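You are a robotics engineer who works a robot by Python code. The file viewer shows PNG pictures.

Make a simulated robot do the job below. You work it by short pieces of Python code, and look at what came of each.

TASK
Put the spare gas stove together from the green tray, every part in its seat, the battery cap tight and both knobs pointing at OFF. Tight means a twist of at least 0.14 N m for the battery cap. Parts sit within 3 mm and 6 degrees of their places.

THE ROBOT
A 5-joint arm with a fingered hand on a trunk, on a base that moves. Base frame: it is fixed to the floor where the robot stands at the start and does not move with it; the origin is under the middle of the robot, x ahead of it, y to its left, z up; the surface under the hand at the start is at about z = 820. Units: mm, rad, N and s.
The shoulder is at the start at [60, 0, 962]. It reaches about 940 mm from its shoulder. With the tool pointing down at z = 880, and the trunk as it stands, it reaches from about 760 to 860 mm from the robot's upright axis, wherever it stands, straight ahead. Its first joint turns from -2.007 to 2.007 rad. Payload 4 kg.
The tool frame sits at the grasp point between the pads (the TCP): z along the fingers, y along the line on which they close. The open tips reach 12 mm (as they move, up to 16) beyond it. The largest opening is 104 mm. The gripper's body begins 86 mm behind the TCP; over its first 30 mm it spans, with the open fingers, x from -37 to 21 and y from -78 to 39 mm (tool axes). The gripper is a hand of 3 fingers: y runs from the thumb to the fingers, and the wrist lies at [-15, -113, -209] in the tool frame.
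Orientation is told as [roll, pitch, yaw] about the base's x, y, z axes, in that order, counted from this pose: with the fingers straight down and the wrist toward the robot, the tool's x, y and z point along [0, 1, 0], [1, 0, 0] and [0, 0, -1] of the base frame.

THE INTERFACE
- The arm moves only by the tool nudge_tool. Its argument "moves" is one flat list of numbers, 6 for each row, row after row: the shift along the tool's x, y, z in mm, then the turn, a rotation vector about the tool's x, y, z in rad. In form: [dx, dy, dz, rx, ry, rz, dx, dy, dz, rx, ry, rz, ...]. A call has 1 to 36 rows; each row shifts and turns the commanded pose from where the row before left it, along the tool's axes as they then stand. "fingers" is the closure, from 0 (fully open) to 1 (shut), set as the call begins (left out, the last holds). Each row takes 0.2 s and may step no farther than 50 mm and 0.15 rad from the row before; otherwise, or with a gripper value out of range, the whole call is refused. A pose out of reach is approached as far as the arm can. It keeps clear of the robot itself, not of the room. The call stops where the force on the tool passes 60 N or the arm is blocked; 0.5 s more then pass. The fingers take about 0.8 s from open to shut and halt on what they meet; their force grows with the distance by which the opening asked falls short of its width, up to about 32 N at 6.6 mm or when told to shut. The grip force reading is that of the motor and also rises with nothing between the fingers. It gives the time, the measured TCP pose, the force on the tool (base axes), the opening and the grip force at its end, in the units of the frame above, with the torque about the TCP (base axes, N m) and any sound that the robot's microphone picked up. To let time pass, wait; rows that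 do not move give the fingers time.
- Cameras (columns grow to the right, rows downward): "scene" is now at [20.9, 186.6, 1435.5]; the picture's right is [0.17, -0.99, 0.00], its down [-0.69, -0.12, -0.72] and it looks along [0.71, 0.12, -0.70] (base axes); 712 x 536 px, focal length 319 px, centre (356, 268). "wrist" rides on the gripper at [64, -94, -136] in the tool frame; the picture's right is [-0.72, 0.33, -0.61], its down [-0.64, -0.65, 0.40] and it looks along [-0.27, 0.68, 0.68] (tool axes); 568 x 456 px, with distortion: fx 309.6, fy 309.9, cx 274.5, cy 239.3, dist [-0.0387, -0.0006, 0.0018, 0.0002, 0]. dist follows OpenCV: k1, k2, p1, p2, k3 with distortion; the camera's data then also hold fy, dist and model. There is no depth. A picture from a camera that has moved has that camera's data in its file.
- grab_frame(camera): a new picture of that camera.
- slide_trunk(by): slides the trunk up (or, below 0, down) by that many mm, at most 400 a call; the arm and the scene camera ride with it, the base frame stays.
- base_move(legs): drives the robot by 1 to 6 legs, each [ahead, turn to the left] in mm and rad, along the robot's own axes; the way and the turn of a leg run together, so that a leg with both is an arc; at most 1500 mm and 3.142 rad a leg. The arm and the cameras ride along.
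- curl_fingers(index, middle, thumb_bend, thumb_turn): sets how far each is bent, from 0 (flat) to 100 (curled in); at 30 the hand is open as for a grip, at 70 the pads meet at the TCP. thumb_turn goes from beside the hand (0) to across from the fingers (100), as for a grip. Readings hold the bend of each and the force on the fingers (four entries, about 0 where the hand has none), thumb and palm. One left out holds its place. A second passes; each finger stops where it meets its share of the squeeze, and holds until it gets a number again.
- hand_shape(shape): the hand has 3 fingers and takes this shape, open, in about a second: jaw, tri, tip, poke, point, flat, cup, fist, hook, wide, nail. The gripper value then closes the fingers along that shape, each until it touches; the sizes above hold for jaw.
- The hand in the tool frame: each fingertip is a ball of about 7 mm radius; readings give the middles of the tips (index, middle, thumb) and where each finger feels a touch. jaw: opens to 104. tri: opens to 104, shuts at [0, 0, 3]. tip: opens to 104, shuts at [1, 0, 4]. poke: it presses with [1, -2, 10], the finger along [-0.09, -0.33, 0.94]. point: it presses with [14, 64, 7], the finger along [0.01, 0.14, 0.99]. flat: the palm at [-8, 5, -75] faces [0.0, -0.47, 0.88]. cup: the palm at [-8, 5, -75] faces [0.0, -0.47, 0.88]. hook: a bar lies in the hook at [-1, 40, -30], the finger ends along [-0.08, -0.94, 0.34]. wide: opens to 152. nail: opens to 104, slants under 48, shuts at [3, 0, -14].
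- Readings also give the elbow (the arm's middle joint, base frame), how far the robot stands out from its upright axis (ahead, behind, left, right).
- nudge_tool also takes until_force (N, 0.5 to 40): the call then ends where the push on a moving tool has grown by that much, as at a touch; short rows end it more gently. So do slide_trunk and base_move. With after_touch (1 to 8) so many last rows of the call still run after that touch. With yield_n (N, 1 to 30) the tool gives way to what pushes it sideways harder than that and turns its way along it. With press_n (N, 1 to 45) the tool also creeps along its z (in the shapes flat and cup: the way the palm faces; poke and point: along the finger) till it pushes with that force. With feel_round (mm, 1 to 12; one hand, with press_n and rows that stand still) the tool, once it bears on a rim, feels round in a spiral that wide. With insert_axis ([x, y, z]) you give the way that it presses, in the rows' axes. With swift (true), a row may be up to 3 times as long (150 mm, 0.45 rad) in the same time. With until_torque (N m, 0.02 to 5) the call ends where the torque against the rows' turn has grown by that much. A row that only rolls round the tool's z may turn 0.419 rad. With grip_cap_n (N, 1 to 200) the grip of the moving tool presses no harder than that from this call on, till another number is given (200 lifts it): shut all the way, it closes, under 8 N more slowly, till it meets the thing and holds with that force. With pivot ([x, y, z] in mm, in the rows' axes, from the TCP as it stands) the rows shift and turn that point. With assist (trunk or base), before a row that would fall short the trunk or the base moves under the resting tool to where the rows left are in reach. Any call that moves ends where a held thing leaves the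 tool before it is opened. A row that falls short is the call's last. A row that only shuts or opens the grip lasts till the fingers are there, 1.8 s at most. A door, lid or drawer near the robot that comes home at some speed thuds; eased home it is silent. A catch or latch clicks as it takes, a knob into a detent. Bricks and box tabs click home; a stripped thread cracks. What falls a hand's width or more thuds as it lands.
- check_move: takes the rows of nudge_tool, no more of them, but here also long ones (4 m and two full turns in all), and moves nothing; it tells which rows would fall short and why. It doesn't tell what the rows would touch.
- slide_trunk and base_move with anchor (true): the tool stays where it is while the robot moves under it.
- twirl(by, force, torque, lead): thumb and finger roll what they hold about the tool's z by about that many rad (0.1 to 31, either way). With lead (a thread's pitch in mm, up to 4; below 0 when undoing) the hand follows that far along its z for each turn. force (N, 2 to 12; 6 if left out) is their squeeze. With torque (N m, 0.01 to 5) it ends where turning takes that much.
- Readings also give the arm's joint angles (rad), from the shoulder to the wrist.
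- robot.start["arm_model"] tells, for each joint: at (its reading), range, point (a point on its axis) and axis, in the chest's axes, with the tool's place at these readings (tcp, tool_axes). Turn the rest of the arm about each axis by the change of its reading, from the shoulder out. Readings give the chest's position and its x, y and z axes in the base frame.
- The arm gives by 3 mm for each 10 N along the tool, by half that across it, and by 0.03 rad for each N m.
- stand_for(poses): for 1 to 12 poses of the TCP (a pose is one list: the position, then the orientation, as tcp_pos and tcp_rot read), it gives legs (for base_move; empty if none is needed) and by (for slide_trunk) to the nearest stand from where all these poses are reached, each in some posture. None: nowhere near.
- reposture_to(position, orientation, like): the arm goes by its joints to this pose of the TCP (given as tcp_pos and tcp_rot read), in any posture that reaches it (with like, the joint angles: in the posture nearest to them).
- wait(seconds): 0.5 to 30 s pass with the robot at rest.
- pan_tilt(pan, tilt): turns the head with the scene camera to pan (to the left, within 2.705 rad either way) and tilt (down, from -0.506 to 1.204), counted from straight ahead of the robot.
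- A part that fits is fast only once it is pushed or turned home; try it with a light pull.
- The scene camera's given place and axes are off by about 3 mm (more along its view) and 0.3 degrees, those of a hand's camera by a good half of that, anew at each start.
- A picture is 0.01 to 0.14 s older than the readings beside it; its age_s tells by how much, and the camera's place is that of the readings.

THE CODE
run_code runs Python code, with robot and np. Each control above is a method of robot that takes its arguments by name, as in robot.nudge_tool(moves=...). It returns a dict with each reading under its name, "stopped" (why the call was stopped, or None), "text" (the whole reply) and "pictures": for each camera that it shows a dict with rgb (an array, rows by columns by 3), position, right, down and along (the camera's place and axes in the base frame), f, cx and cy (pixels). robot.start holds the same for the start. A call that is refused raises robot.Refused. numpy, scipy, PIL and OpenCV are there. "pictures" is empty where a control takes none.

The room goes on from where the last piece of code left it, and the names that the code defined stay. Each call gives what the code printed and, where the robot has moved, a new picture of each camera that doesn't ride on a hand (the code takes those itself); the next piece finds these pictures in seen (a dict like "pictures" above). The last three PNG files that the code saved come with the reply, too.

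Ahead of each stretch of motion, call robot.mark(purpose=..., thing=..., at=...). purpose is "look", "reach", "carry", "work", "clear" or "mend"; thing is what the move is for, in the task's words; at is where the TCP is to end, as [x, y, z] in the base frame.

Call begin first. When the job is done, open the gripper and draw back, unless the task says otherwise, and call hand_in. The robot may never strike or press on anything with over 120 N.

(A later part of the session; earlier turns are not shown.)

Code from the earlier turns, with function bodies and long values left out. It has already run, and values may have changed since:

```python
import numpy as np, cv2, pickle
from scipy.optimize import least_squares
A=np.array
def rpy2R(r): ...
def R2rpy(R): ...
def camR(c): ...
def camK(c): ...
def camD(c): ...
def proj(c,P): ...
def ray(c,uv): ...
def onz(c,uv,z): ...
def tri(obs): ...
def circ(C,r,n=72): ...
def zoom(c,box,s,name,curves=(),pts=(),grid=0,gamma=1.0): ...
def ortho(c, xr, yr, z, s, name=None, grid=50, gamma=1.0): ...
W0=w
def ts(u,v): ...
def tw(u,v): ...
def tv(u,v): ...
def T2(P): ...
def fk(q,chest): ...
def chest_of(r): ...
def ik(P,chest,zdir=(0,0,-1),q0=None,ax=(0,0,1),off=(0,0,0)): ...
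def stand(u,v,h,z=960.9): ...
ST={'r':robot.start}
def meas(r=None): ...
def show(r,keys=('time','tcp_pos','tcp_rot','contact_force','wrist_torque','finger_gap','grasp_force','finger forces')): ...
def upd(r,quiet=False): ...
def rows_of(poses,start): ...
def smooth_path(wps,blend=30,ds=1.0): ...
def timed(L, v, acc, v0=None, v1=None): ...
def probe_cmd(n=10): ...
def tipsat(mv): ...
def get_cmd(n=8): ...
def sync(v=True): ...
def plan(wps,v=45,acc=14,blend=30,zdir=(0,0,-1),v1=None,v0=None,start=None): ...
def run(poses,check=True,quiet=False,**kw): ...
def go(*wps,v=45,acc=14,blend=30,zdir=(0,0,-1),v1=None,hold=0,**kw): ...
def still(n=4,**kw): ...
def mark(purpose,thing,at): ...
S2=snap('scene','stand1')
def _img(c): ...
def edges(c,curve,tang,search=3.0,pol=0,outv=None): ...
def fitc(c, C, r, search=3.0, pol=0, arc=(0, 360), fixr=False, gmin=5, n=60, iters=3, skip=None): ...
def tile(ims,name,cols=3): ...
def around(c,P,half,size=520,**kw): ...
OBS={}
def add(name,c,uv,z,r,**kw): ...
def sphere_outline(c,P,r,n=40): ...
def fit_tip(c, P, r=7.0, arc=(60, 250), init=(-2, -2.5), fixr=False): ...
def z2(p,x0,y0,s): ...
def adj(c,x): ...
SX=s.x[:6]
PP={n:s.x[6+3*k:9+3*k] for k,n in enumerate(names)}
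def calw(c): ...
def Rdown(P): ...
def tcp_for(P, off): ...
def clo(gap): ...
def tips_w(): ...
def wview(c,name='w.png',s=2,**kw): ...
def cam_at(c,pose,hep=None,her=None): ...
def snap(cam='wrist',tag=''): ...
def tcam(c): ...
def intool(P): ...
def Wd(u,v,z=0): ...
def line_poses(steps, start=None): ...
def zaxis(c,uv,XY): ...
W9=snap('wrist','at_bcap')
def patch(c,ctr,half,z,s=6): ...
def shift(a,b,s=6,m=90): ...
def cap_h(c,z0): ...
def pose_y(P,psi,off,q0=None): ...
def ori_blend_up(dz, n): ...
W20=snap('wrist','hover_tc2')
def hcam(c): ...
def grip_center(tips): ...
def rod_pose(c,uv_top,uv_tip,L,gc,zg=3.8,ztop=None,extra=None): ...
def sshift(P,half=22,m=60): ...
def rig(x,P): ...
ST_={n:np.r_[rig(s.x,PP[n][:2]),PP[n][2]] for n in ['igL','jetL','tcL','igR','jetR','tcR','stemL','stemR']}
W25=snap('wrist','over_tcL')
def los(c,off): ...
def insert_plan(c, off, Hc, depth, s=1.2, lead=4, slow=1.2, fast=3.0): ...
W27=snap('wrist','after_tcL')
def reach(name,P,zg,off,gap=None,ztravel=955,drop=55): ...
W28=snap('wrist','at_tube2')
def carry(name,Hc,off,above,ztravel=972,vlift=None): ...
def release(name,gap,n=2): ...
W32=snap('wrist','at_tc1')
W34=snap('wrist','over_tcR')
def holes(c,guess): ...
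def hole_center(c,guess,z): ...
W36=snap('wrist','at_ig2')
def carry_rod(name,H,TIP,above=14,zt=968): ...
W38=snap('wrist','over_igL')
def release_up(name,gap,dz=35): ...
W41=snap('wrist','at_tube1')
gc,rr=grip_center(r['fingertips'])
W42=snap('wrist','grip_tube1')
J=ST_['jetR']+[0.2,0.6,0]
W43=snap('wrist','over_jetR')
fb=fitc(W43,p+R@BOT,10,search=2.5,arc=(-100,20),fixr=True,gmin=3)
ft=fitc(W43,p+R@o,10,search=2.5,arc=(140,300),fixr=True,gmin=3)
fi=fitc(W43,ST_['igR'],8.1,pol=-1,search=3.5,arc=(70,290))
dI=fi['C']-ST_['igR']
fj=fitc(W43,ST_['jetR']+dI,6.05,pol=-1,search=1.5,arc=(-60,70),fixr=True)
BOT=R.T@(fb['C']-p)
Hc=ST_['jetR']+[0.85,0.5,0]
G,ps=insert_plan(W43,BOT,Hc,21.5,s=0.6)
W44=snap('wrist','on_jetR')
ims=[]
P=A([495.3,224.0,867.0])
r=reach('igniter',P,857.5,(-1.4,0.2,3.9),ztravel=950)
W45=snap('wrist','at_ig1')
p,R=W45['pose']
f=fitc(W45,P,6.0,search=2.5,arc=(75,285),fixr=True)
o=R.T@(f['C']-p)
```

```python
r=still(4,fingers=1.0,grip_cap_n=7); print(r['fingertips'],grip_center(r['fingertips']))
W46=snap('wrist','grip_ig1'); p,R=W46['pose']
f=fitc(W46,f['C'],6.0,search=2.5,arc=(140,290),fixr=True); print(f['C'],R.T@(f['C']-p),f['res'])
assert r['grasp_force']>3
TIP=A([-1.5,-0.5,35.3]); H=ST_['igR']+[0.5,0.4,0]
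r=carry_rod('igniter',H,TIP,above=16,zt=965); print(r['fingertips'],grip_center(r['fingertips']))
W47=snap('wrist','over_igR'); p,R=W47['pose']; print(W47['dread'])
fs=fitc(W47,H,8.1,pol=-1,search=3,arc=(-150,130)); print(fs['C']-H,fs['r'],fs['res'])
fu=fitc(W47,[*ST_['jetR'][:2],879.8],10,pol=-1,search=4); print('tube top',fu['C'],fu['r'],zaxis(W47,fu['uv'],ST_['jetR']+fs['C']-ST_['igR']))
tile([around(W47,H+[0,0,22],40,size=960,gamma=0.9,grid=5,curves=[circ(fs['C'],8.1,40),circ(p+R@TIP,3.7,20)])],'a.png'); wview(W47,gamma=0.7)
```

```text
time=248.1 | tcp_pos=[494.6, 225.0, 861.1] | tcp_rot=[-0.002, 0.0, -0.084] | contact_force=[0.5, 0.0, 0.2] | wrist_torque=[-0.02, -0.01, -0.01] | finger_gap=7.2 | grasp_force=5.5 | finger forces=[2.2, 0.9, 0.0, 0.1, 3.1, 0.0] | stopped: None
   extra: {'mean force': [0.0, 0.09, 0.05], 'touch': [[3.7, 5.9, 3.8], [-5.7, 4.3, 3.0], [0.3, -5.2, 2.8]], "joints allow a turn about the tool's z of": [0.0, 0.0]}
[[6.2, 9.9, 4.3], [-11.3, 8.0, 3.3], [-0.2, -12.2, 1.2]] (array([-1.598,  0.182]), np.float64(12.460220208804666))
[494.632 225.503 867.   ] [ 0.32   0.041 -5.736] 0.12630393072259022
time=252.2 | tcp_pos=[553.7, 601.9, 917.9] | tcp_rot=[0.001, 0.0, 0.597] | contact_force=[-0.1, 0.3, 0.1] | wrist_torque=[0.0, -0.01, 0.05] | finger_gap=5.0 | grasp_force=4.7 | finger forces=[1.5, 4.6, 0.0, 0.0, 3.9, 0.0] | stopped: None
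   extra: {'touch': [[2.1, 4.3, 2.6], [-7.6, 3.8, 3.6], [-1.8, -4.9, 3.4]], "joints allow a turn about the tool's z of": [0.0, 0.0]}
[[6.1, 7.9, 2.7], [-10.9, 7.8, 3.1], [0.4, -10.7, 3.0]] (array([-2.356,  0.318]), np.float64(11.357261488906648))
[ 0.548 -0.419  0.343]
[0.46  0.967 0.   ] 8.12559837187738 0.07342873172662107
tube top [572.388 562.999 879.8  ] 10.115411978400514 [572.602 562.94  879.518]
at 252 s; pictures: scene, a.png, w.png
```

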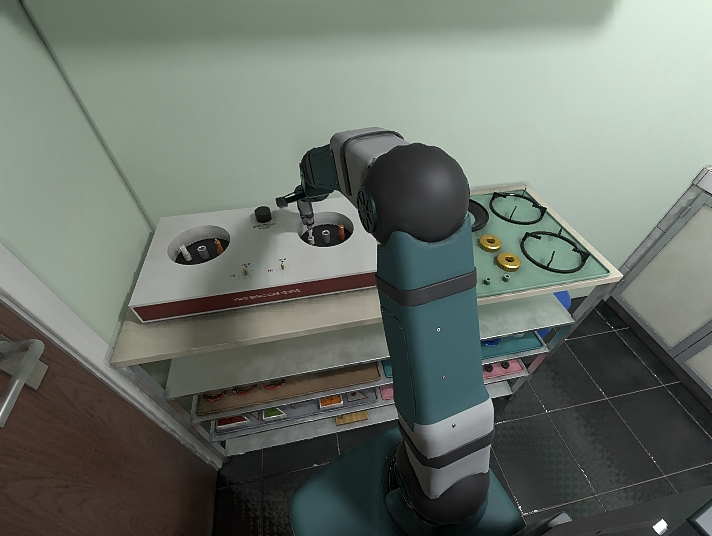

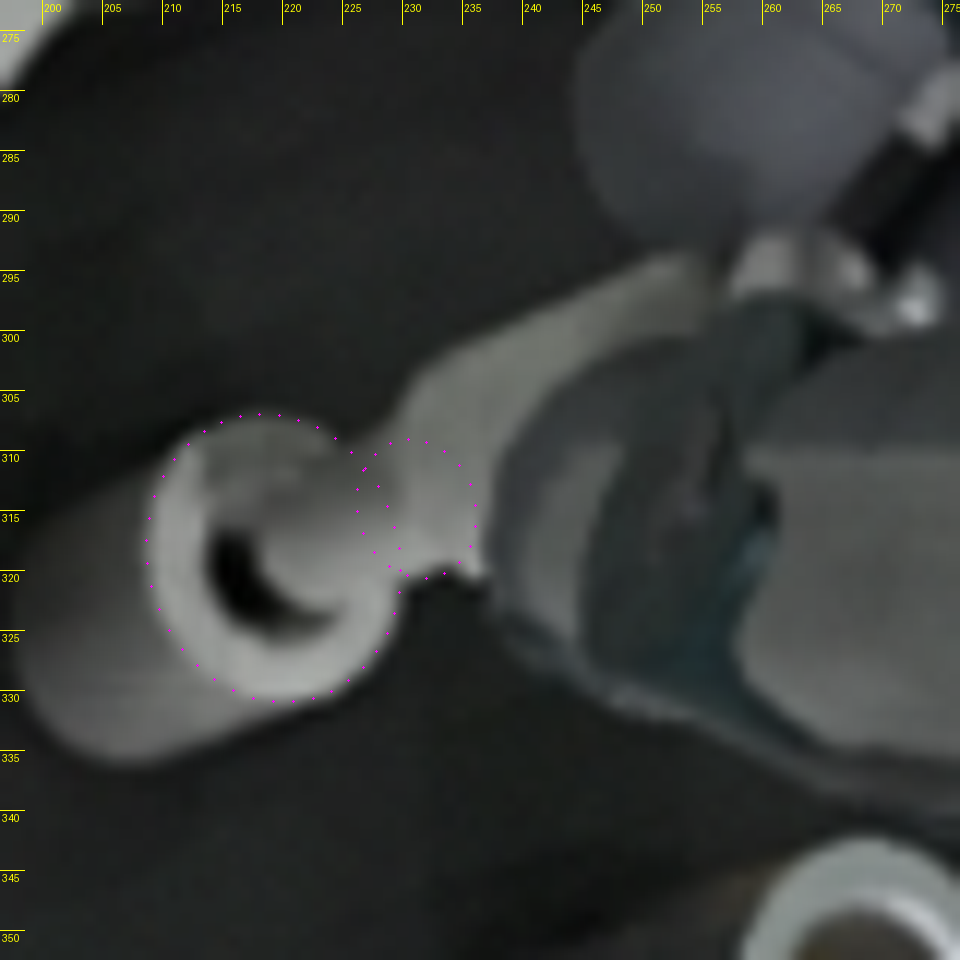

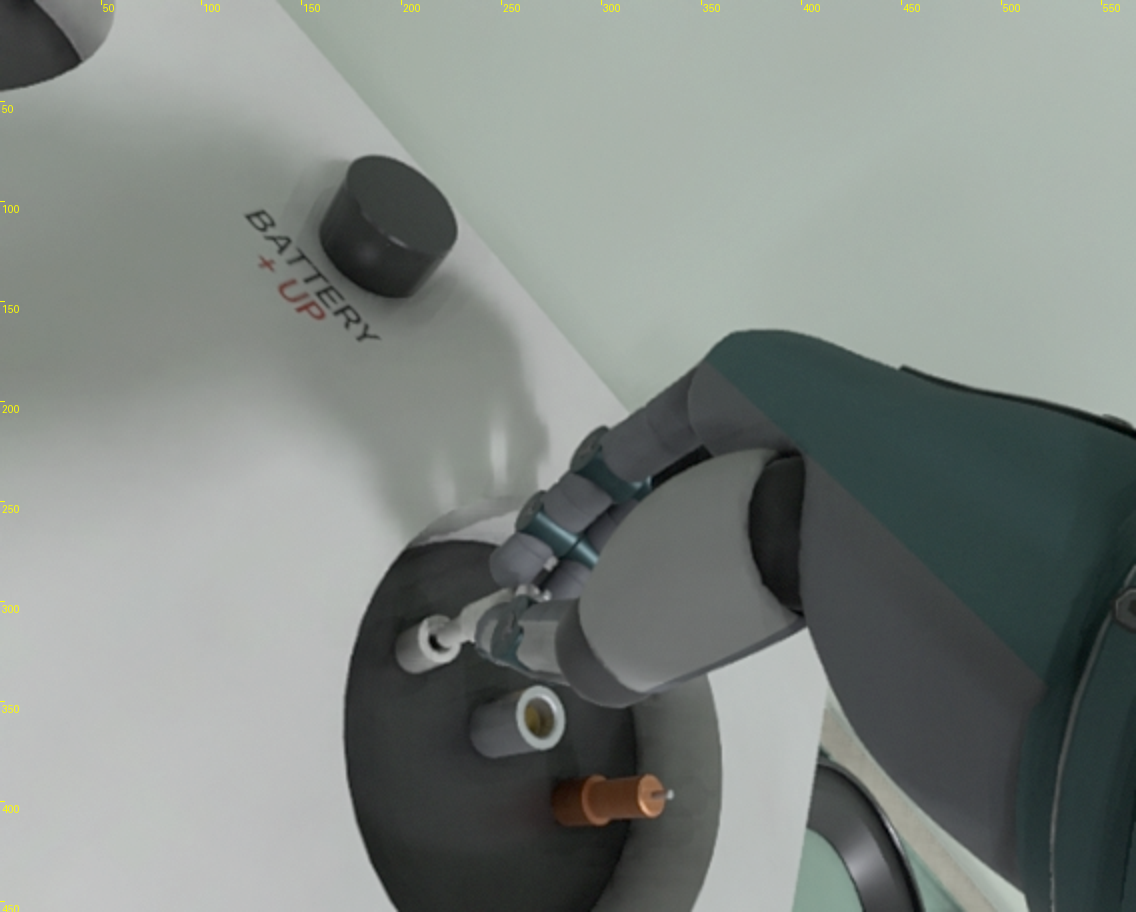

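```python
gc,_=grip_center(r['fingertips'])
ftip=fitc(W47,onz(W47,(222.7,317.6),(p+R@A([0,0,43]))[2]),3.7,search=1.2,arc=(-10,90),fixr=True); print(ftip['uv'],ftip['res'])
def rod2(c,uv_pin,uv_tip,gc,L=50.2):
    h=hcam(c)
    def f(x):
        top=x[:3]; d=A([x[3],x[4],1.]); d/=np.linalg.norm(d); g=top+d*(3.5-top[2])/d[2]
        return np.concatenate([(proj(h,top)[0]-uv_pin)/0.4,(proj(h,top+L*d)[0]-uv_tip)/0.3,(g[:2]-gc)/0.7,x[3:]/0.06])
    s=least_squares(f,[-2,0,-8,0,0]); x=s.x; d=A([x[3],x[4],1.]); d/=np.linalg.norm(d); return x[:3],d,x[:3]+L*d,s.fun
print(rod2(W38,(279.2,289),(229.9,315.0),A([-1.0,0.3])))
for g_ in (gc+[-0.3,0.7],A([-1.5,0.5])): print(rod2(W47,(272.8,297.5),(222.7,317.6),g_))
tile([around(W47,H+[0,0,10],24,size=800,gamma=0.9,grid=5,curves=[circ(fs['C'],8.1,40),circ(ftip['C'],3.7,20)])],'a.png')
```

```text
[222.635 317.388] 0.03443750159491275
(array([ -0.477,   1.211, -14.266]), array([-0.009, -0.041,  0.999]), array([-0.935, -0.828, 35.89 ]), array([ 0.034,  0.148,  0.05 ,  0.004,  0.515,  0.27 , -0.152, -0.678]))
(array([-3.481,  0.977, -5.172]), array([ 0.057, -0.03 ,  0.998]), array([-0.618, -0.529, 44.924]), array([-0.145, -0.157,  0.076, -0.027, -0.471, -0.431,  0.953, -0.501]))
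(array([-2.828,  0.104, -6.39 ]), array([ 0.053, -0.025,  0.998]), array([-0.187, -1.156, 43.724]), array([-0.213, -0.347,  0.048, -0.071, -1.153, -0.921,  0.878, -0.419]))
at 252 s; pictures: a.png
```

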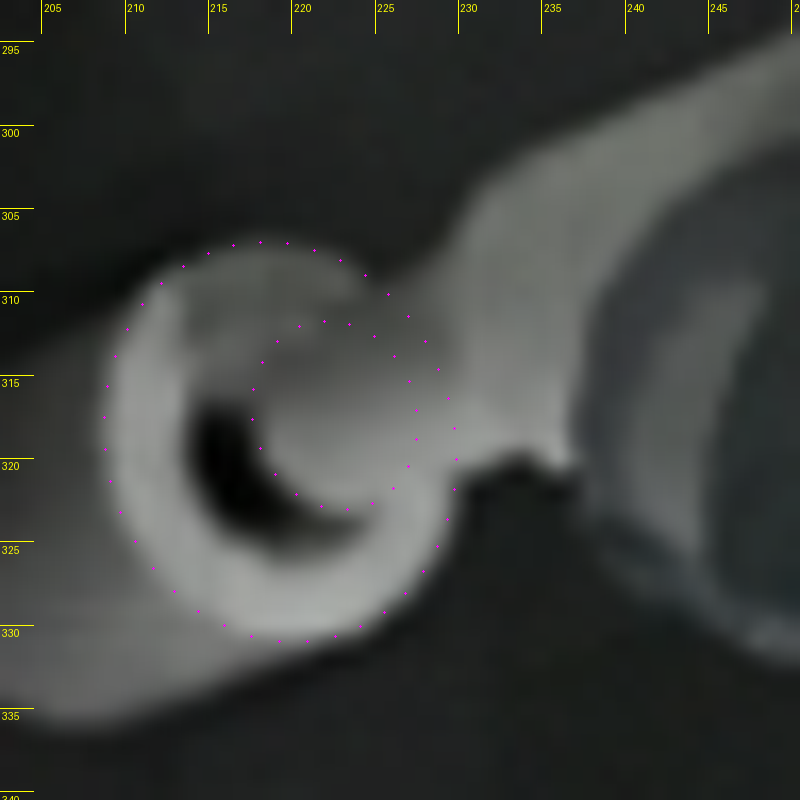

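```python
tip=A([-0.4,-0.8,44.3])
G,ps=insert_plan(W47,tip,fs['C'],17,s=1.2,lead=3.5)
r=run(ps,until_force=3); print(r['fingertips'],'depth',G[2]-ST['cmd'][0][2])
W48=snap('wrist','in_igR')
tile([around(W48,H+[0,0,12],45,size=700,gamma=0.7,grid=10,curves=[circ(fs['C'],8.1,40)])],'a.png')
```

```text
time=255.4 | tcp_pos=[555.0, 602.0, 899.6] | tcp_rot=[0.0, 0.0, 0.597] | contact_force=[-1.6, -0.3, 0.0] | wrist_torque=[0.02, -0.02, 0.01] | finger_gap=5.3 | grasp_force=5.9 | finger forces=[1.9, 4.0, 0.1, 0.0, 5.4, 0.0] | stopped: stopped in row 14: the force on the tool changed by as much as was asked; the commanded pose now lies on the row's line, as far along as the tool got
   extra: {'touch': [[2.0, 4.3, 3.5], [-7.2, 4.3, 4.7], [-2.1, -4.6, 3.3]], "joints allow a turn about the tool's z of": [0.0, 0.0], 'stopped in row 14': "the force on the tool changed by as much as was asked; the commanded pose now lies on the row's line, as far along as the tool got"}
   aim [555.67 601.19 899.77] [0.    0.    0.596]  meas-aim [-0.67  0.81 -0.17]  aim-tracked [-0.24 -0.16  7.33]
[[6.1, 7.9, 2.7], [-10.9, 7.8, 3.1], [0.4, -10.7, 3.0]] depth 12.665061952134465
at 255 s; pictures: scene, a.png
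```

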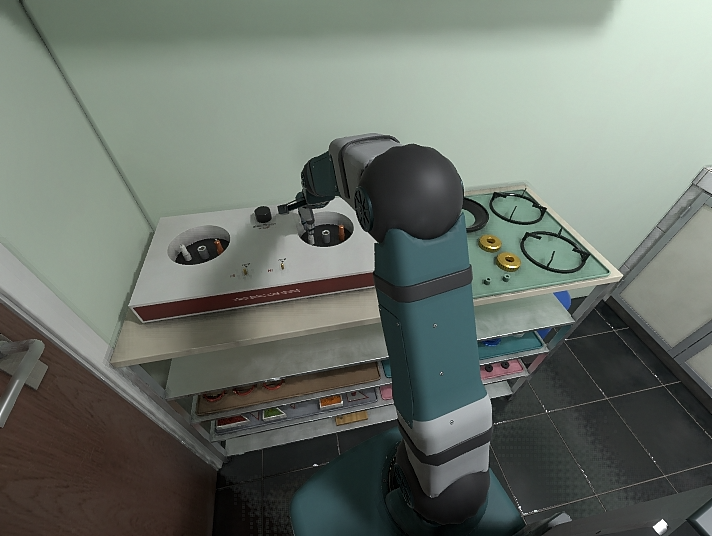

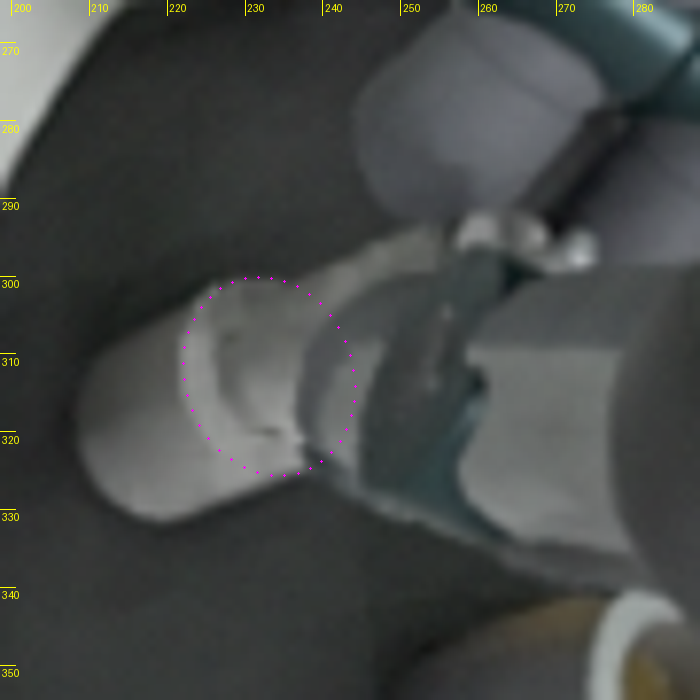

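```python
p=ST['cmd'][0]
r=run(line_poses([(p+[-0.7,-0.1,-1.2],1.5),(p+[-0.7,-0.1,-8],1.2)]),until_force=4); print(r['fingertips'],'depth',G[2]-ST['cmd'][0][2])
W49=snap('wrist','in_igR2')
tile([around(W49,H+[0,0,12],45,size=700,gamma=0.7,grid=10,curves=[circ(fs['C'],8.1,40)])],'a.png')
```

```text
time=257.3 | tcp_pos=[553.6, 601.8, 897.0] | tcp_rot=[0.0, -0.002, 0.599] | contact_force=[-2.0, 1.6, 1.2] | wrist_torque=[-0.01, 0.01, 0.04] | finger_gap=6.2 | grasp_force=6.0 | finger forces=[3.1, 4.3, 0.0, 0.1, 6.3, 0.0] | stopped: stopped in row 7: the force on the tool changed by as much as was asked; the commanded pose now lies on the row's line, as far along as the tool got
   extra: {'touch': [[1.9, 4.0, 2.9], [-7.5, 4.0, 3.0], [-0.8, -6.1, 2.7]], "joints allow a turn about the tool's z of": [0.0, 0.0], 'heard': 'snap', 'stopped in row 7': "the force on the tool changed by as much as was asked; the commanded pose now lies on the row's line, as far along as the tool got"}
   aim [554.94 601.12 895.78] [-0.     0.     0.596]  meas-aim [-1.34  0.68  1.22]  aim-tracked [-0.03  0.03  4.  ]
[[6.1, 7.9, 2.7], [-11.4, 6.7, 4.6], [0.4, -10.7, 3.0]] depth 16.660368700966615
at 257 s; pictures: scene, a.png
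```

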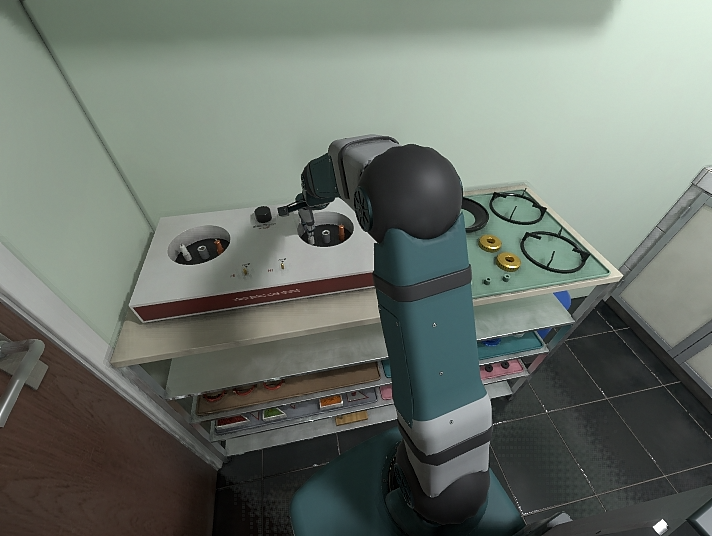

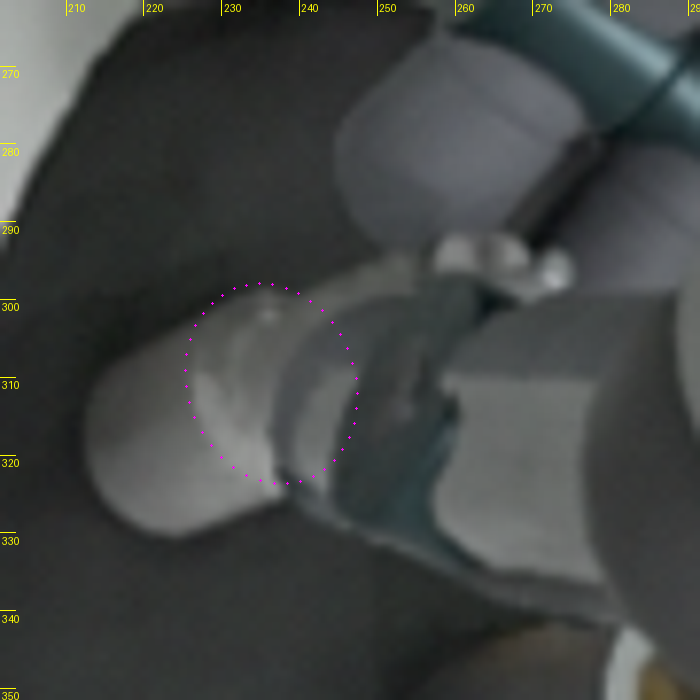

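```python
ims=[]; OBS['head1']=[]
add('head1',W45,(131,67),861,10.5,search=3,pol=1); add('head1',W41,(67.5,32),861,10.5,search=3,pol=1)
add('head2',W45,(248.5,127.5),861,10.5,search=3,pol=1); add('head2',W41,(214.5,102.5),861,10.5,search=3,pol=1); add('head2',W36,(162,90.5),861,10.5,search=3,pol=1)
print(tri(OBS['head2'])); PP['head2']=tri(OBS['head2'])[0]
h1=np.mean([onz(c,u,PP['head2'][2]) for c,u in OBS['head1']],0); PP['head1']=h1; print(h1)
for c,u in OBS['head2']:
    C=onz(c,u,PP['head2'][2]); f=fitc(c,C,27,search=4,arc=(100,260),pol=1); 
    fb=fitc(c,[C[0],C[1],824],f['r'],search=4,arc=(-70,70),fixr=True,pol=1) if f else None
    print(c['tag'],None if f is None else (f['C']-C,f['r'],f['res']),None if fb is None else zaxis(c,fb['uv'],C))
for c in (W20,W32,W0):
    C=onz(c,proj(c,PP['ring1'])[0],841.5); f=fitc(c,[C[0],C[1],824],30,search=3,arc=(-80,80),pol=1); print('ring foot',f['C'],f['r'],f['res'])
R1=PP['ring1']; C2=A([569.4,203.4,843])
tile([around(W32,R1-[0,0,9],45,size=600,gamma=0.6,curves=[circ([R1[0],R1[1],z],rr) for z,rr in ((842,26.5),(838.5,30),(824,30))]),
      around(W20,PP['ring2']-[0,0,9],45,size=600,gamma=0.5),around(W0,PP['ring2']-[0,0,9],45,size=600,gamma=0.5),
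      around(W36,C2-[0,0,9],40,size=600,gamma=0.6,curves=[circ([C2[0],C2[1],z],rr) for z,rr in ((843,14),(834,16),(824,10))]),
      around(W9,PP['head2']-[0,0,9],90,size=600,gamma=0.4,curves=[circ([PP['head2'][0],PP['head2'][1],z],rr) for z,rr in ((861,10.5),(824,10.5))]),
      around(W28,C2-[0,0,9],50,size=600,gamma=0.6)],'a.png')
```

```text
head1 at_ig1 [577.01 361.63 861.  ] 10.56 0.06 60
head1 at_tube1 [576.69 361.27 861.  ] 10.55 0.05 60
head2 at_ig1 [612.86 283.74 861.  ] 10.52 0.06 60
head2 at_tube1 [612.6  283.63 861.  ] 10.47 0.05 60
head2 at_ig2 [612.76 283.93 861.  ] 10.55 0.05 60
(array([611.413, 283.786, 861.744]), [array([-1.46,  0.48]), array([-0.43, -1.77]), array([1.03, 1.62]), array([ 1.12, -0.57]), array([-0.11,  0.21]), array([-0.27, -0.15]), array([-0.25,  0.27])])
[575.928 361.022 861.744]
at_tube2 None None
at_tc1 None None
at_bcap None None
hover_bat (array([-0.908,  0.238,  0.   ]), np.float64(25.60362554350575), 0.04141761634680261) [610.544 284.456 825.898]
at_ig1 (array([-1.6  ,  1.372,  0.   ]), np.float64(26.036422793098254), 0.04176279163584761) [611.745 284.181 824.706]
at_tube1 (array([-1.547,  1.029,  0.   ]), np.float64(25.751659643382915), 0.05336503005790375) [611.473 283.867 824.657]
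at_ig2 (array([-2.31 ,  1.391,  0.   ]), np.float64(26.652801325271952), 0.027414361140072417) [611.739 284.094 825.446]
ring foot [687.628 115.936 824.   ] 29.997123409432934 0.051489044872858866
ring foot [688.06  116.062 824.   ] 30.19665870854631 0.04739688835916611
ring foot [688.9   116.687 824.   ] 30.1265321109678 0.07536009400453797
at 257 s; pictures: a.png
```

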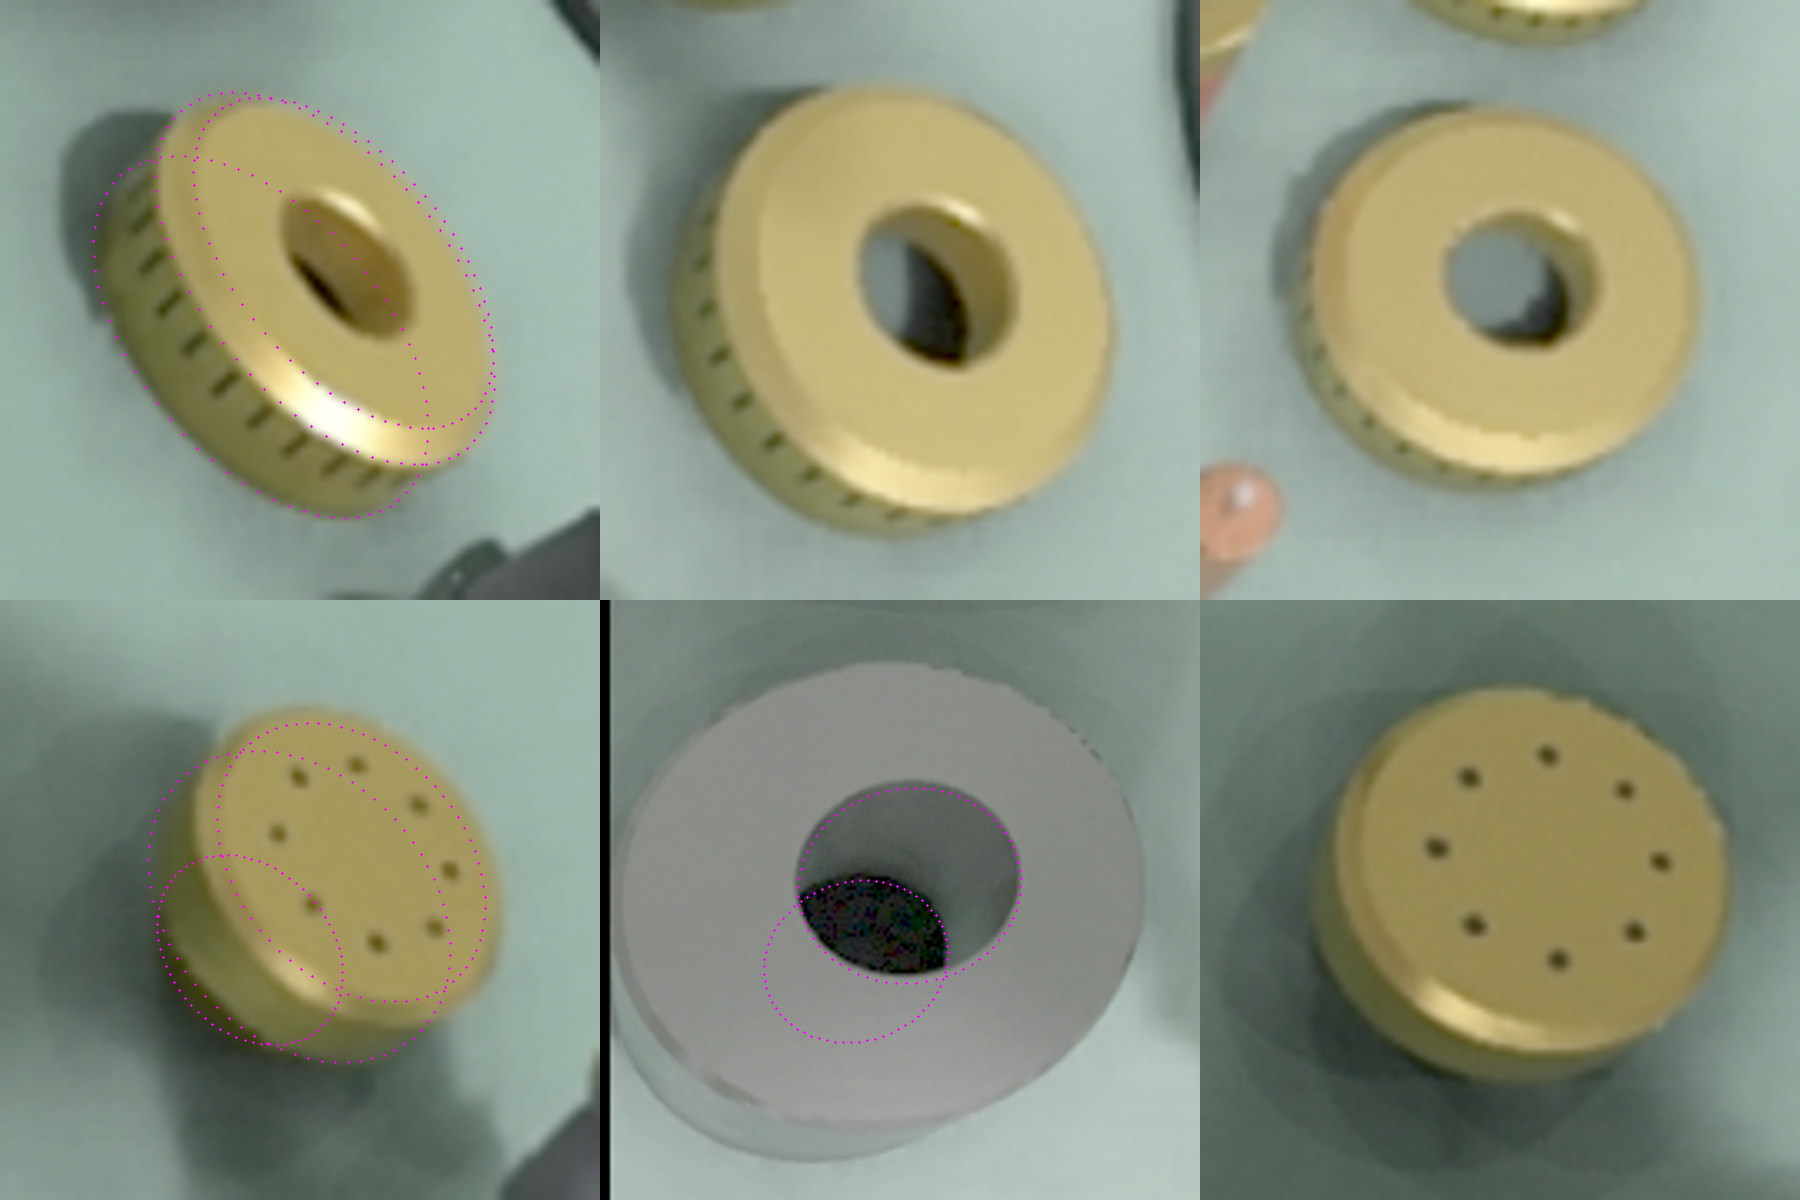

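```python
def white_mark(c,uv,z,half=22,frac=0.5):
    x,y=int(uv[0]),int(uv[1]); I=c['rgb'][y-half:y+half+1,x-half:x+half+1].astype(float).min(2)
    lo=np.percentile(I[half-6:half+7,half-8:half+9],10); hi=I[half-3:half+4,half-3:half+4].max(); m=(I>lo+frac*(hi-lo)).astype(np.uint8)
    n,lab=cv2.connectedComponents(m,connectivity=4); i,j=np.unravel_index(I[half-3:half+4,half-3:half+4].argmax(),(7,7)); k=lab[half-3+i,half-3+j]
    M=cv2.dilate((lab==k).astype(np.uint8),np.ones((3,3)))>0; wgt=np.clip((I-lo)/(hi-lo)-0.25,0,0.6)*M
    Y,X=np.mgrid[y-half:y+half+1,x-half:x+half+1]; ok=wgt>0; Q=onz(c,np.c_[X[ok],Y[ok]],z); wv=wgt[ok]
    C=(Q*wv[:,None]).sum(0)/wv.sum(); D=(Q-C)[:,:2]; ev,V=np.linalg.eigh((D*wv[:,None]).T@D/wv.sum()); ang=np.degrees(np.arctan(V[1,1]/V[0,1]))
    return C,ang,np.sqrt(12*ev)
OBS['km2']=[];OBS['km1']=[]
for c,u in ((W36,(123.5,169)),(W41,(183,175.5)),(W45,(222.5,192))):
    C,a,e=white_mark(c,u,850); print('knob2',C,a,e); OBS['km2'].append((c,proj(c,C)[0]))
for c,u in ((W41,(23.5,124.5)),(W45,(99.5,147.5))):
    C,a,e=white_mark(c,u,850); print('knob1',C,a,e); OBS['km1'].append((c,proj(c,C)[0]))
S2c=adj(S2,SX)
print(tri(OBS['km2']),tri(OBS['km2']+[(S2c,z2((588,457),535,290,8))])); print(tri(OBS['km1']),tri(OBS['km1']+[(S2c,z2((279,368),535,290,8))]))
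for c,u in ((W36,(110,208)),(W41,(166,213)),(W45,(204,222))):
    C=onz(c,u,830); f=fitc(c,[C[0]+1,C[1],824],20,search=5,arc=(-80,80),pol=1); print(f['C'],f['r'],f['res'])
for c,u in ((W45,(86,188)),):
    C=onz(c,u,830); f=fitc(c,[C[0]+1,C[1],824],20,search=5,arc=(-80,80),pol=1); print(f['C'],f['r'],f['res'])
tile([zoom(W36,(55,145,165,255),7,None,gamma=0.5,grid=10),zoom(W45,(30,125,140,235),7,None,gamma=0.5,grid=10),zoom(W45,(155,165,255,265),7.7,None,gamma=0.5,grid=10)],'a.png')
```

```text
knob2 [551.479 274.49  850.   ] 24.501887419099994 [ 3.289 14.842]
knob2 [552.552 273.665 850.   ] 24.183041751049647 [ 3.274 14.851]
knob2 [555.97  265.176 850.   ] 20.24047664857005 [20.169 23.397]
knob1 [520.719 341.407 850.   ] 24.77557727436657 [ 3.224 14.847]
knob1 [521.105 341.116 850.   ] 24.45299123443647 [ 3.249 14.843]
(array([529.199, 272.121, 876.178]), [array([-3.05,  0.98]), array([5.14, 1.24]), array([-1.88, -1.78])]) (array([537.47 , 273.243, 866.618]), [array([-2.15,  0.09]), array([1.87, 0.36]), array([-6.85, -3.36]), array([2.67, 0.9 ])])
(array([519.139, 340.35 , 852.361]), [array([ 0.04, -0.19]), array([-0.04,  0.15])]) (array([520.227, 340.966, 851.49 ]), [array([ 0.36, -1.03]), array([-0.16, -0.68]), array([-0.03,  0.37])])
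[538.067 269.864 824.   ] 18.94646686264875 0.09473950672035514
[538.421 269.635 824.   ] 19.03772848909067 0.10607076755545297
[538.226 270.026 824.   ] 19.01819850501105 0.05105125769820565
[507.943 335.804 824.   ] 19.34450668507453 0.19240325261067465
at 257 s; pictures: none, as the robot has not moved
```

```python
r=release_up('igniter',20,35)
W50=snap('wrist','after_igR')
im0=around(W50,H+[0,0,12],45,size=600,gamma=0.7,curves=[circ(H,8.1,40),circ(H+[0,0,26],6,30)])
P=A([611.6,283.9,861.7])
r=reach('burner head',P,852.5,(-1.8,0.4,3.8),gap=64,ztravel=950); print(r['fingertips'])
W51=snap('wrist','at_head2'); p,R=W51['pose']; print(W51['dread'])
f=fitc(W51,P,10.5,search=3.5,pol=1); o=R.T@(f['C']-p); print(f['C'],f['r'],o,f['res'])
wview(W51,curves=[circ(f['C'],10.5,30),circ(f['C'],25),circ(f['C']-[0,0,37.7],25)],gamma=0.7); im0.save('a.png')
```

```text
time=259.4 | tcp_pos=[554.5, 601.3, 930.7] | tcp_rot=[0.0, -0.002, 0.597] | contact_force=[0.4, -0.8, 0.4] | wrist_torque=[-0.02, 0.01, 0.02] | finger_gap=19.8 | grasp_force=0.1 | finger forces=[0.0, 0.0, 0.0, 0.0, 0.0, 0.0] | stopped: None
   extra: {"joints allow a turn about the tool's z of": [0.0, 0.0]}
time=262.3 | tcp_pos=[612.9, 284.7, 855.8] | tcp_rot=[0.002, 0.002, 0.039] | contact_force=[-0.3, 0.3, 0.0] | wrist_torque=[-0.02, -0.02, 0.0] | finger_gap=64.2 | grasp_force=0.0 | finger forces=[0.0, 0.0, 0.0, 0.0, 0.0, 0.1] | stopped: None
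   extra: {"joints allow a turn about the tool's z of": [0.0, 0.0]}
[[5.7, 39.6, 4.6], [-11.0, 39.0, 4.3], [0.1, -39.9, 3.3]]
[-1.467 -0.284 -0.69 ]
[611.006 283.937 861.7  ] 10.46357129396256 [-1.152 -0.079 -5.124] 0.040377176139630086
at 262 s; pictures: scene, w.png, a.png
```

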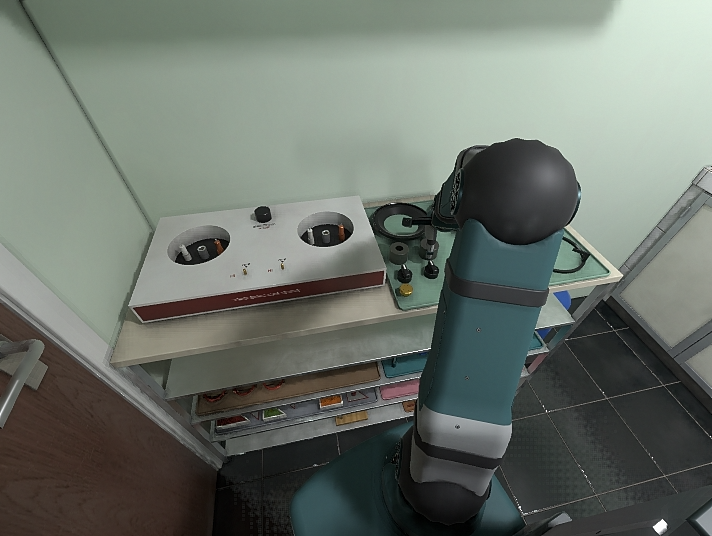

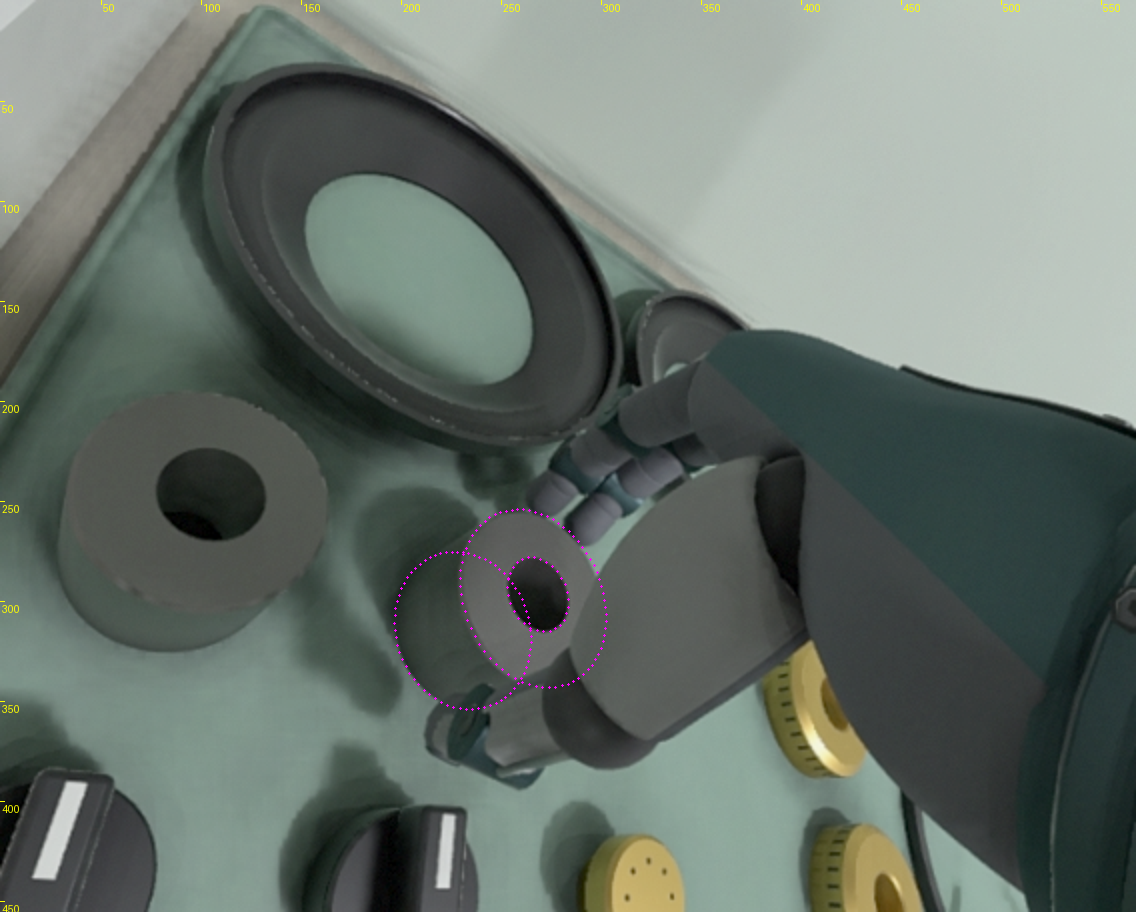

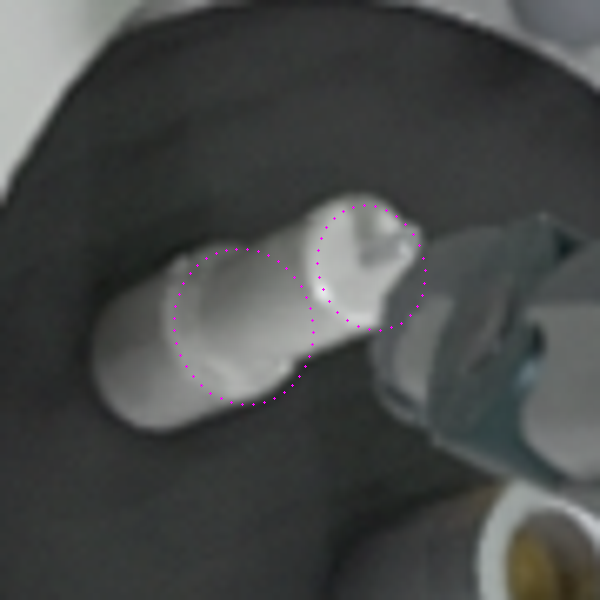

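```python
def grip(cap,n=5,need=0.7):
    r=still(n,fingers=1.0,grip_cap_n=cap)
    if r['finger forces'][4]<need*cap: r=still(3)
    print(r['fingertips'],grip_center(r['fingertips'])); return r
r=grip(20)
W52=snap('wrist','grip_head2'); p,R=W52['pose']
f=fitc(W52,f['C'],10.5,search=3,pol=1); o=R.T@(f['C']-p); print(f['C'],f['r'],o,f['res'])
assert r['grasp_force']>8 and r['finger_gap']>30
BOT=o+[0,0,37.7]; TL=A([437.3,852.6,879.8])
r=carry('burner head',TL,BOT,24,ztravel=972); print(r['fingertips'],grip_center(r['fingertips']))
W53=snap('wrist','over_tubeL'); p,R=W53['pose']; print(W53['dread'])
ft=fitc(W53,p+R@o,10.5,search=3,pol=1); print(R.T@(ft['C']-p),ft['r'],ft['res'])
fb=fitc(W53,p+R@BOT,25,search=2.5,arc=(-95,50),fixr=True,gmin=3); print(R.T@(fb['C']-p),fb['res'],fb['n'])
wview(W53,curves=[circ(ft['C'],10.5,30),circ(fb['C'],25),circ(TL,10,30),circ([TL[0],TL[1],895.2],75.4,120),circ(ST_['igL']+[0,0,26],6,20)],gamma=0.7)
```

```text
time=264.5 | tcp_pos=[613.1, 285.0, 855.6] | tcp_rot=[0.002, 0.0, 0.039] | contact_force=[0.0, 0.5, 0.7] | wrist_torque=[-0.01, 0.0, -0.03] | finger_gap=40.5 | grasp_force=19.8 | finger forces=[12.1, 6.8, 0.0, 0.1, 17.9, 0.1] | stopped: None
   extra: {'mean force': [0.2, 0.22, 0.13], 'touch': [[5.0, 23.2, 3.6], [-11.4, 22.0, 4.3], [-0.5, -25.4, 2.6]], "joints allow a turn about the tool's z of": [0.0, 0.0]}
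[[6.5, 26.9, 4.8], [-11.7, 26.6, 3.2], [0.0, -30.3, 2.2]] (array([-2.141, -1.087]), np.float64(29.29099230185226))
[611.232 283.153 861.7  ] 10.461526024446497 [-2.073  0.001 -5.189] 0.06649551517118818
time=269.2 | tcp_pos=[435.4, 852.8, 935.8] | tcp_rot=[0.0, 0.0, 0.999] | contact_force=[-0.3, -0.4, -3.2] | wrist_torque=[0.0, 0.0, 0.01] | finger_gap=39.1 | grasp_force=20.6 | finger forces=[12.7, 7.1, 0.0, 0.0, 19.2, 0.0] | stopped: None
   extra: {'touch': [[5.2, 22.8, 3.7], [-9.3, 22.1, 3.9], [-0.3, -26.7, 2.7]], "joints allow a turn about the tool's z of": [0.0, 0.0]}
[[6.2, 26.4, 4.2], [-10.5, 27.0, 4.3], [0.7, -30.3, 2.9]] (array([-3.156, -1.309]), np.float64(29.246180764961597))
[0.693 0.767 0.285]
[-2.066 -0.164 -5.188] 10.412312818024091 0.048372623831794914
[-1.575 -0.101 32.511] 0.0782708907372357 19
at 269 s; pictures: scene, w.png
```

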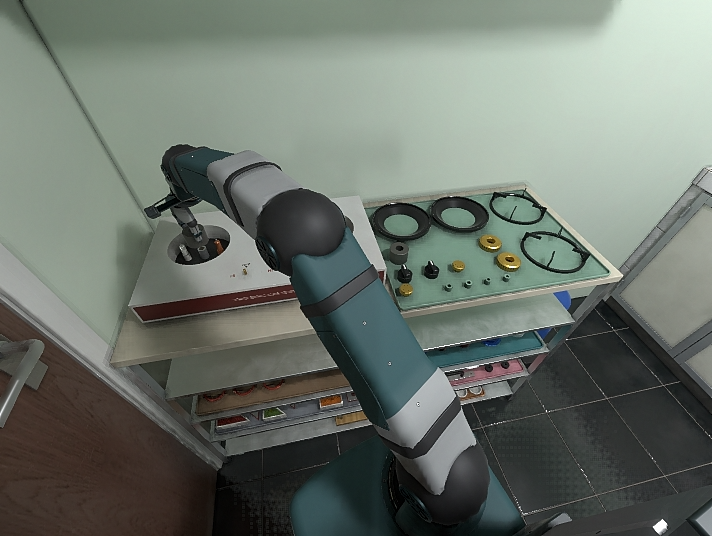

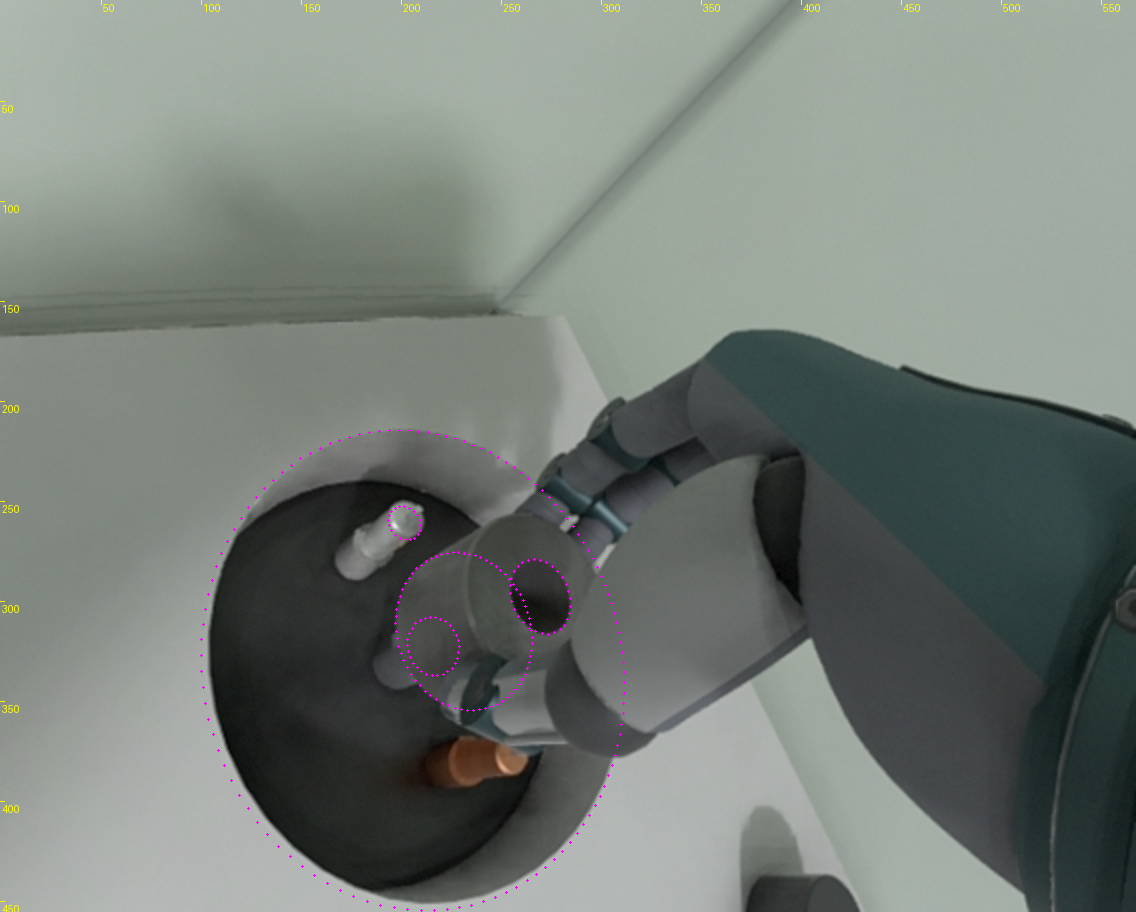

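```python
def rimfit(c,C,z,r=74,fixr=False,arc=((-100,30),(150,260))): 
    return fitc(c,[C[0],C[1],z],r,search=6,arc=arc,fixr=fixr,n=160,iters=4)
for c,ref in ((W25,onz(W25,OBS['jetL'][1][1],870.5)),(W27,onz(W27,OBS['jetL'][2][1],870.5)),(W34,onz(W34,OBS['jetR'][1][1],870.5))):
    for z in (890,892):
        f=rimfit(c,ref,z); print(c['tag'],z,(f['C']-ref)[:2],round(f['r'],2),round(f['res'],2),zaxis(c,f['uv'],ref).round(2))
# tube foot relative to tube top, from the pictures that show both
for c,C in ((W38,ST_['jetL']),(W47,ST_['jetR']+[1,1.4,0])):
    ft_=fitc(c,[C[0],C[1],879.8],10,pol=-1,search=3); ff=fitc(c,[*ft_['C'][:2],849.8],10,search=2.5,arc=(-85,85),fixr=True,pol=-1,gmin=3); print(c['tag'],ft_['C'],ff['C']-ft_['C'],ff['res'])
ff=fitc(W53,[TL[0],TL[1],849.8],10,search=3,arc=(-85,85),fixr=True,pol=-1,gmin=3); print('foot',ff['C'],ff['res'])
for z in (890,892):
    f=rimfit(W53,TL,z); print(z,f['C'],f['r'],f['res'])
fi=fitc(W53,ST_['igL']+[0,0,26],6,search=3.5,arc=(70,290),fixr=True,pol=-1); print('igniter top',fi['C']-ST_['igL'])
```

```text
over_tcL 890 [3.106 2.311] 76.74 0.13 [437.66 852.22 895.04]
over_tcL 892 [1.918 1.337] 75.78 0.13 [437.66 852.22 895.04]
after_tcL 890 [2.617 2.073] 76.2 0.11 [437.61 851.99 895.14]
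after_tcL 892 [1.62  1.243] 75.39 0.11 [437.61 851.99 895.14]
over_tcR 890 [3.101 0.672] 76.54 0.12 [571.58 561.39 894.99]
over_tcR 892 [1.858 0.41 ] 75.6 0.12 [571.58 561.39 895.  ]
over_igL [437.576 852.205 879.8  ] [  0.394  -0.157 -30.   ] 0.10596948264436129
over_igR [572.391 563.001 879.8  ] [  0.357  -0.278 -30.   ] 0.13379733292404086
foot [438.253 853.21  849.8  ] 0.08135138584304069
890 [441.402 854.853 890.   ] 76.95464753097083 0.0884312988619383
892 [440.191 854.338 892.   ] 76.10934944605927 0.08882493542588021
igniter top [ 1.133  2.094 26.   ]
at 269 s; pictures: none, as the robot has not moved
```

```python
ZR,RR=895.05,74.2
f=rimfit(W53,TL,ZR,RR); print(f['C'],f['r'])
Hc=A([438.2,853.5,879.8]); BOT=A([-1.8,-0.1,32.5])
G,ps=insert_plan(W53,BOT,Hc,30.5,s=0.3,fast=3.5); print(G,len(ps))
r=run(ps,until_force=4); print(r['fingertips'],'depth',G[2]-ST['cmd'][0][2])
W54=snap('wrist','on_tubeL'); wview(W54,gamma=0.6)
```

```text
[438.341 853.552 895.05 ] 74.81941184227864
[436.827 854.187 912.414] 25
time=274.8 | tcp_pos=[436.8, 855.8, 882.2] | tcp_rot=[0.0, -0.001, 0.997] | contact_force=[-1.3, -0.4, -1.6] | wrist_torque=[0.03, 0.01, -0.05] | finger_gap=39.4 | grasp_force=20.3 | finger forces=[12.3, 7.5, 0.0, 0.1, 19.5, 0.0] | stopped: stopped in row 25: the force on the tool changed by as much as was asked; the commanded pose now lies on the row's line, as far along as the tool got
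   extra: {'touch': [[5.1, 23.7, 4.3], [-10.0, 22.0, 4.1], [-1.4, -25.4, 3.1]], "joints allow a turn about the tool's z of": [0.0, 0.0], 'stopped in row 25': "the force on the tool changed by as much as was asked; the commanded pose now lies on the row's line, as far along as the tool got"}
   aim [436.9  854.77 881.98] [0.    0.    0.997]  meas-aim [-0.1   1.03  0.22]  aim-tracked [0.08 0.58 3.07]
[[6.2, 26.4, 4.2], [-10.5, 27.0, 4.3], [0.4, -29.8, 2.6]] depth 30.43042065668851
at 275 s; pictures: scene, w.png
```

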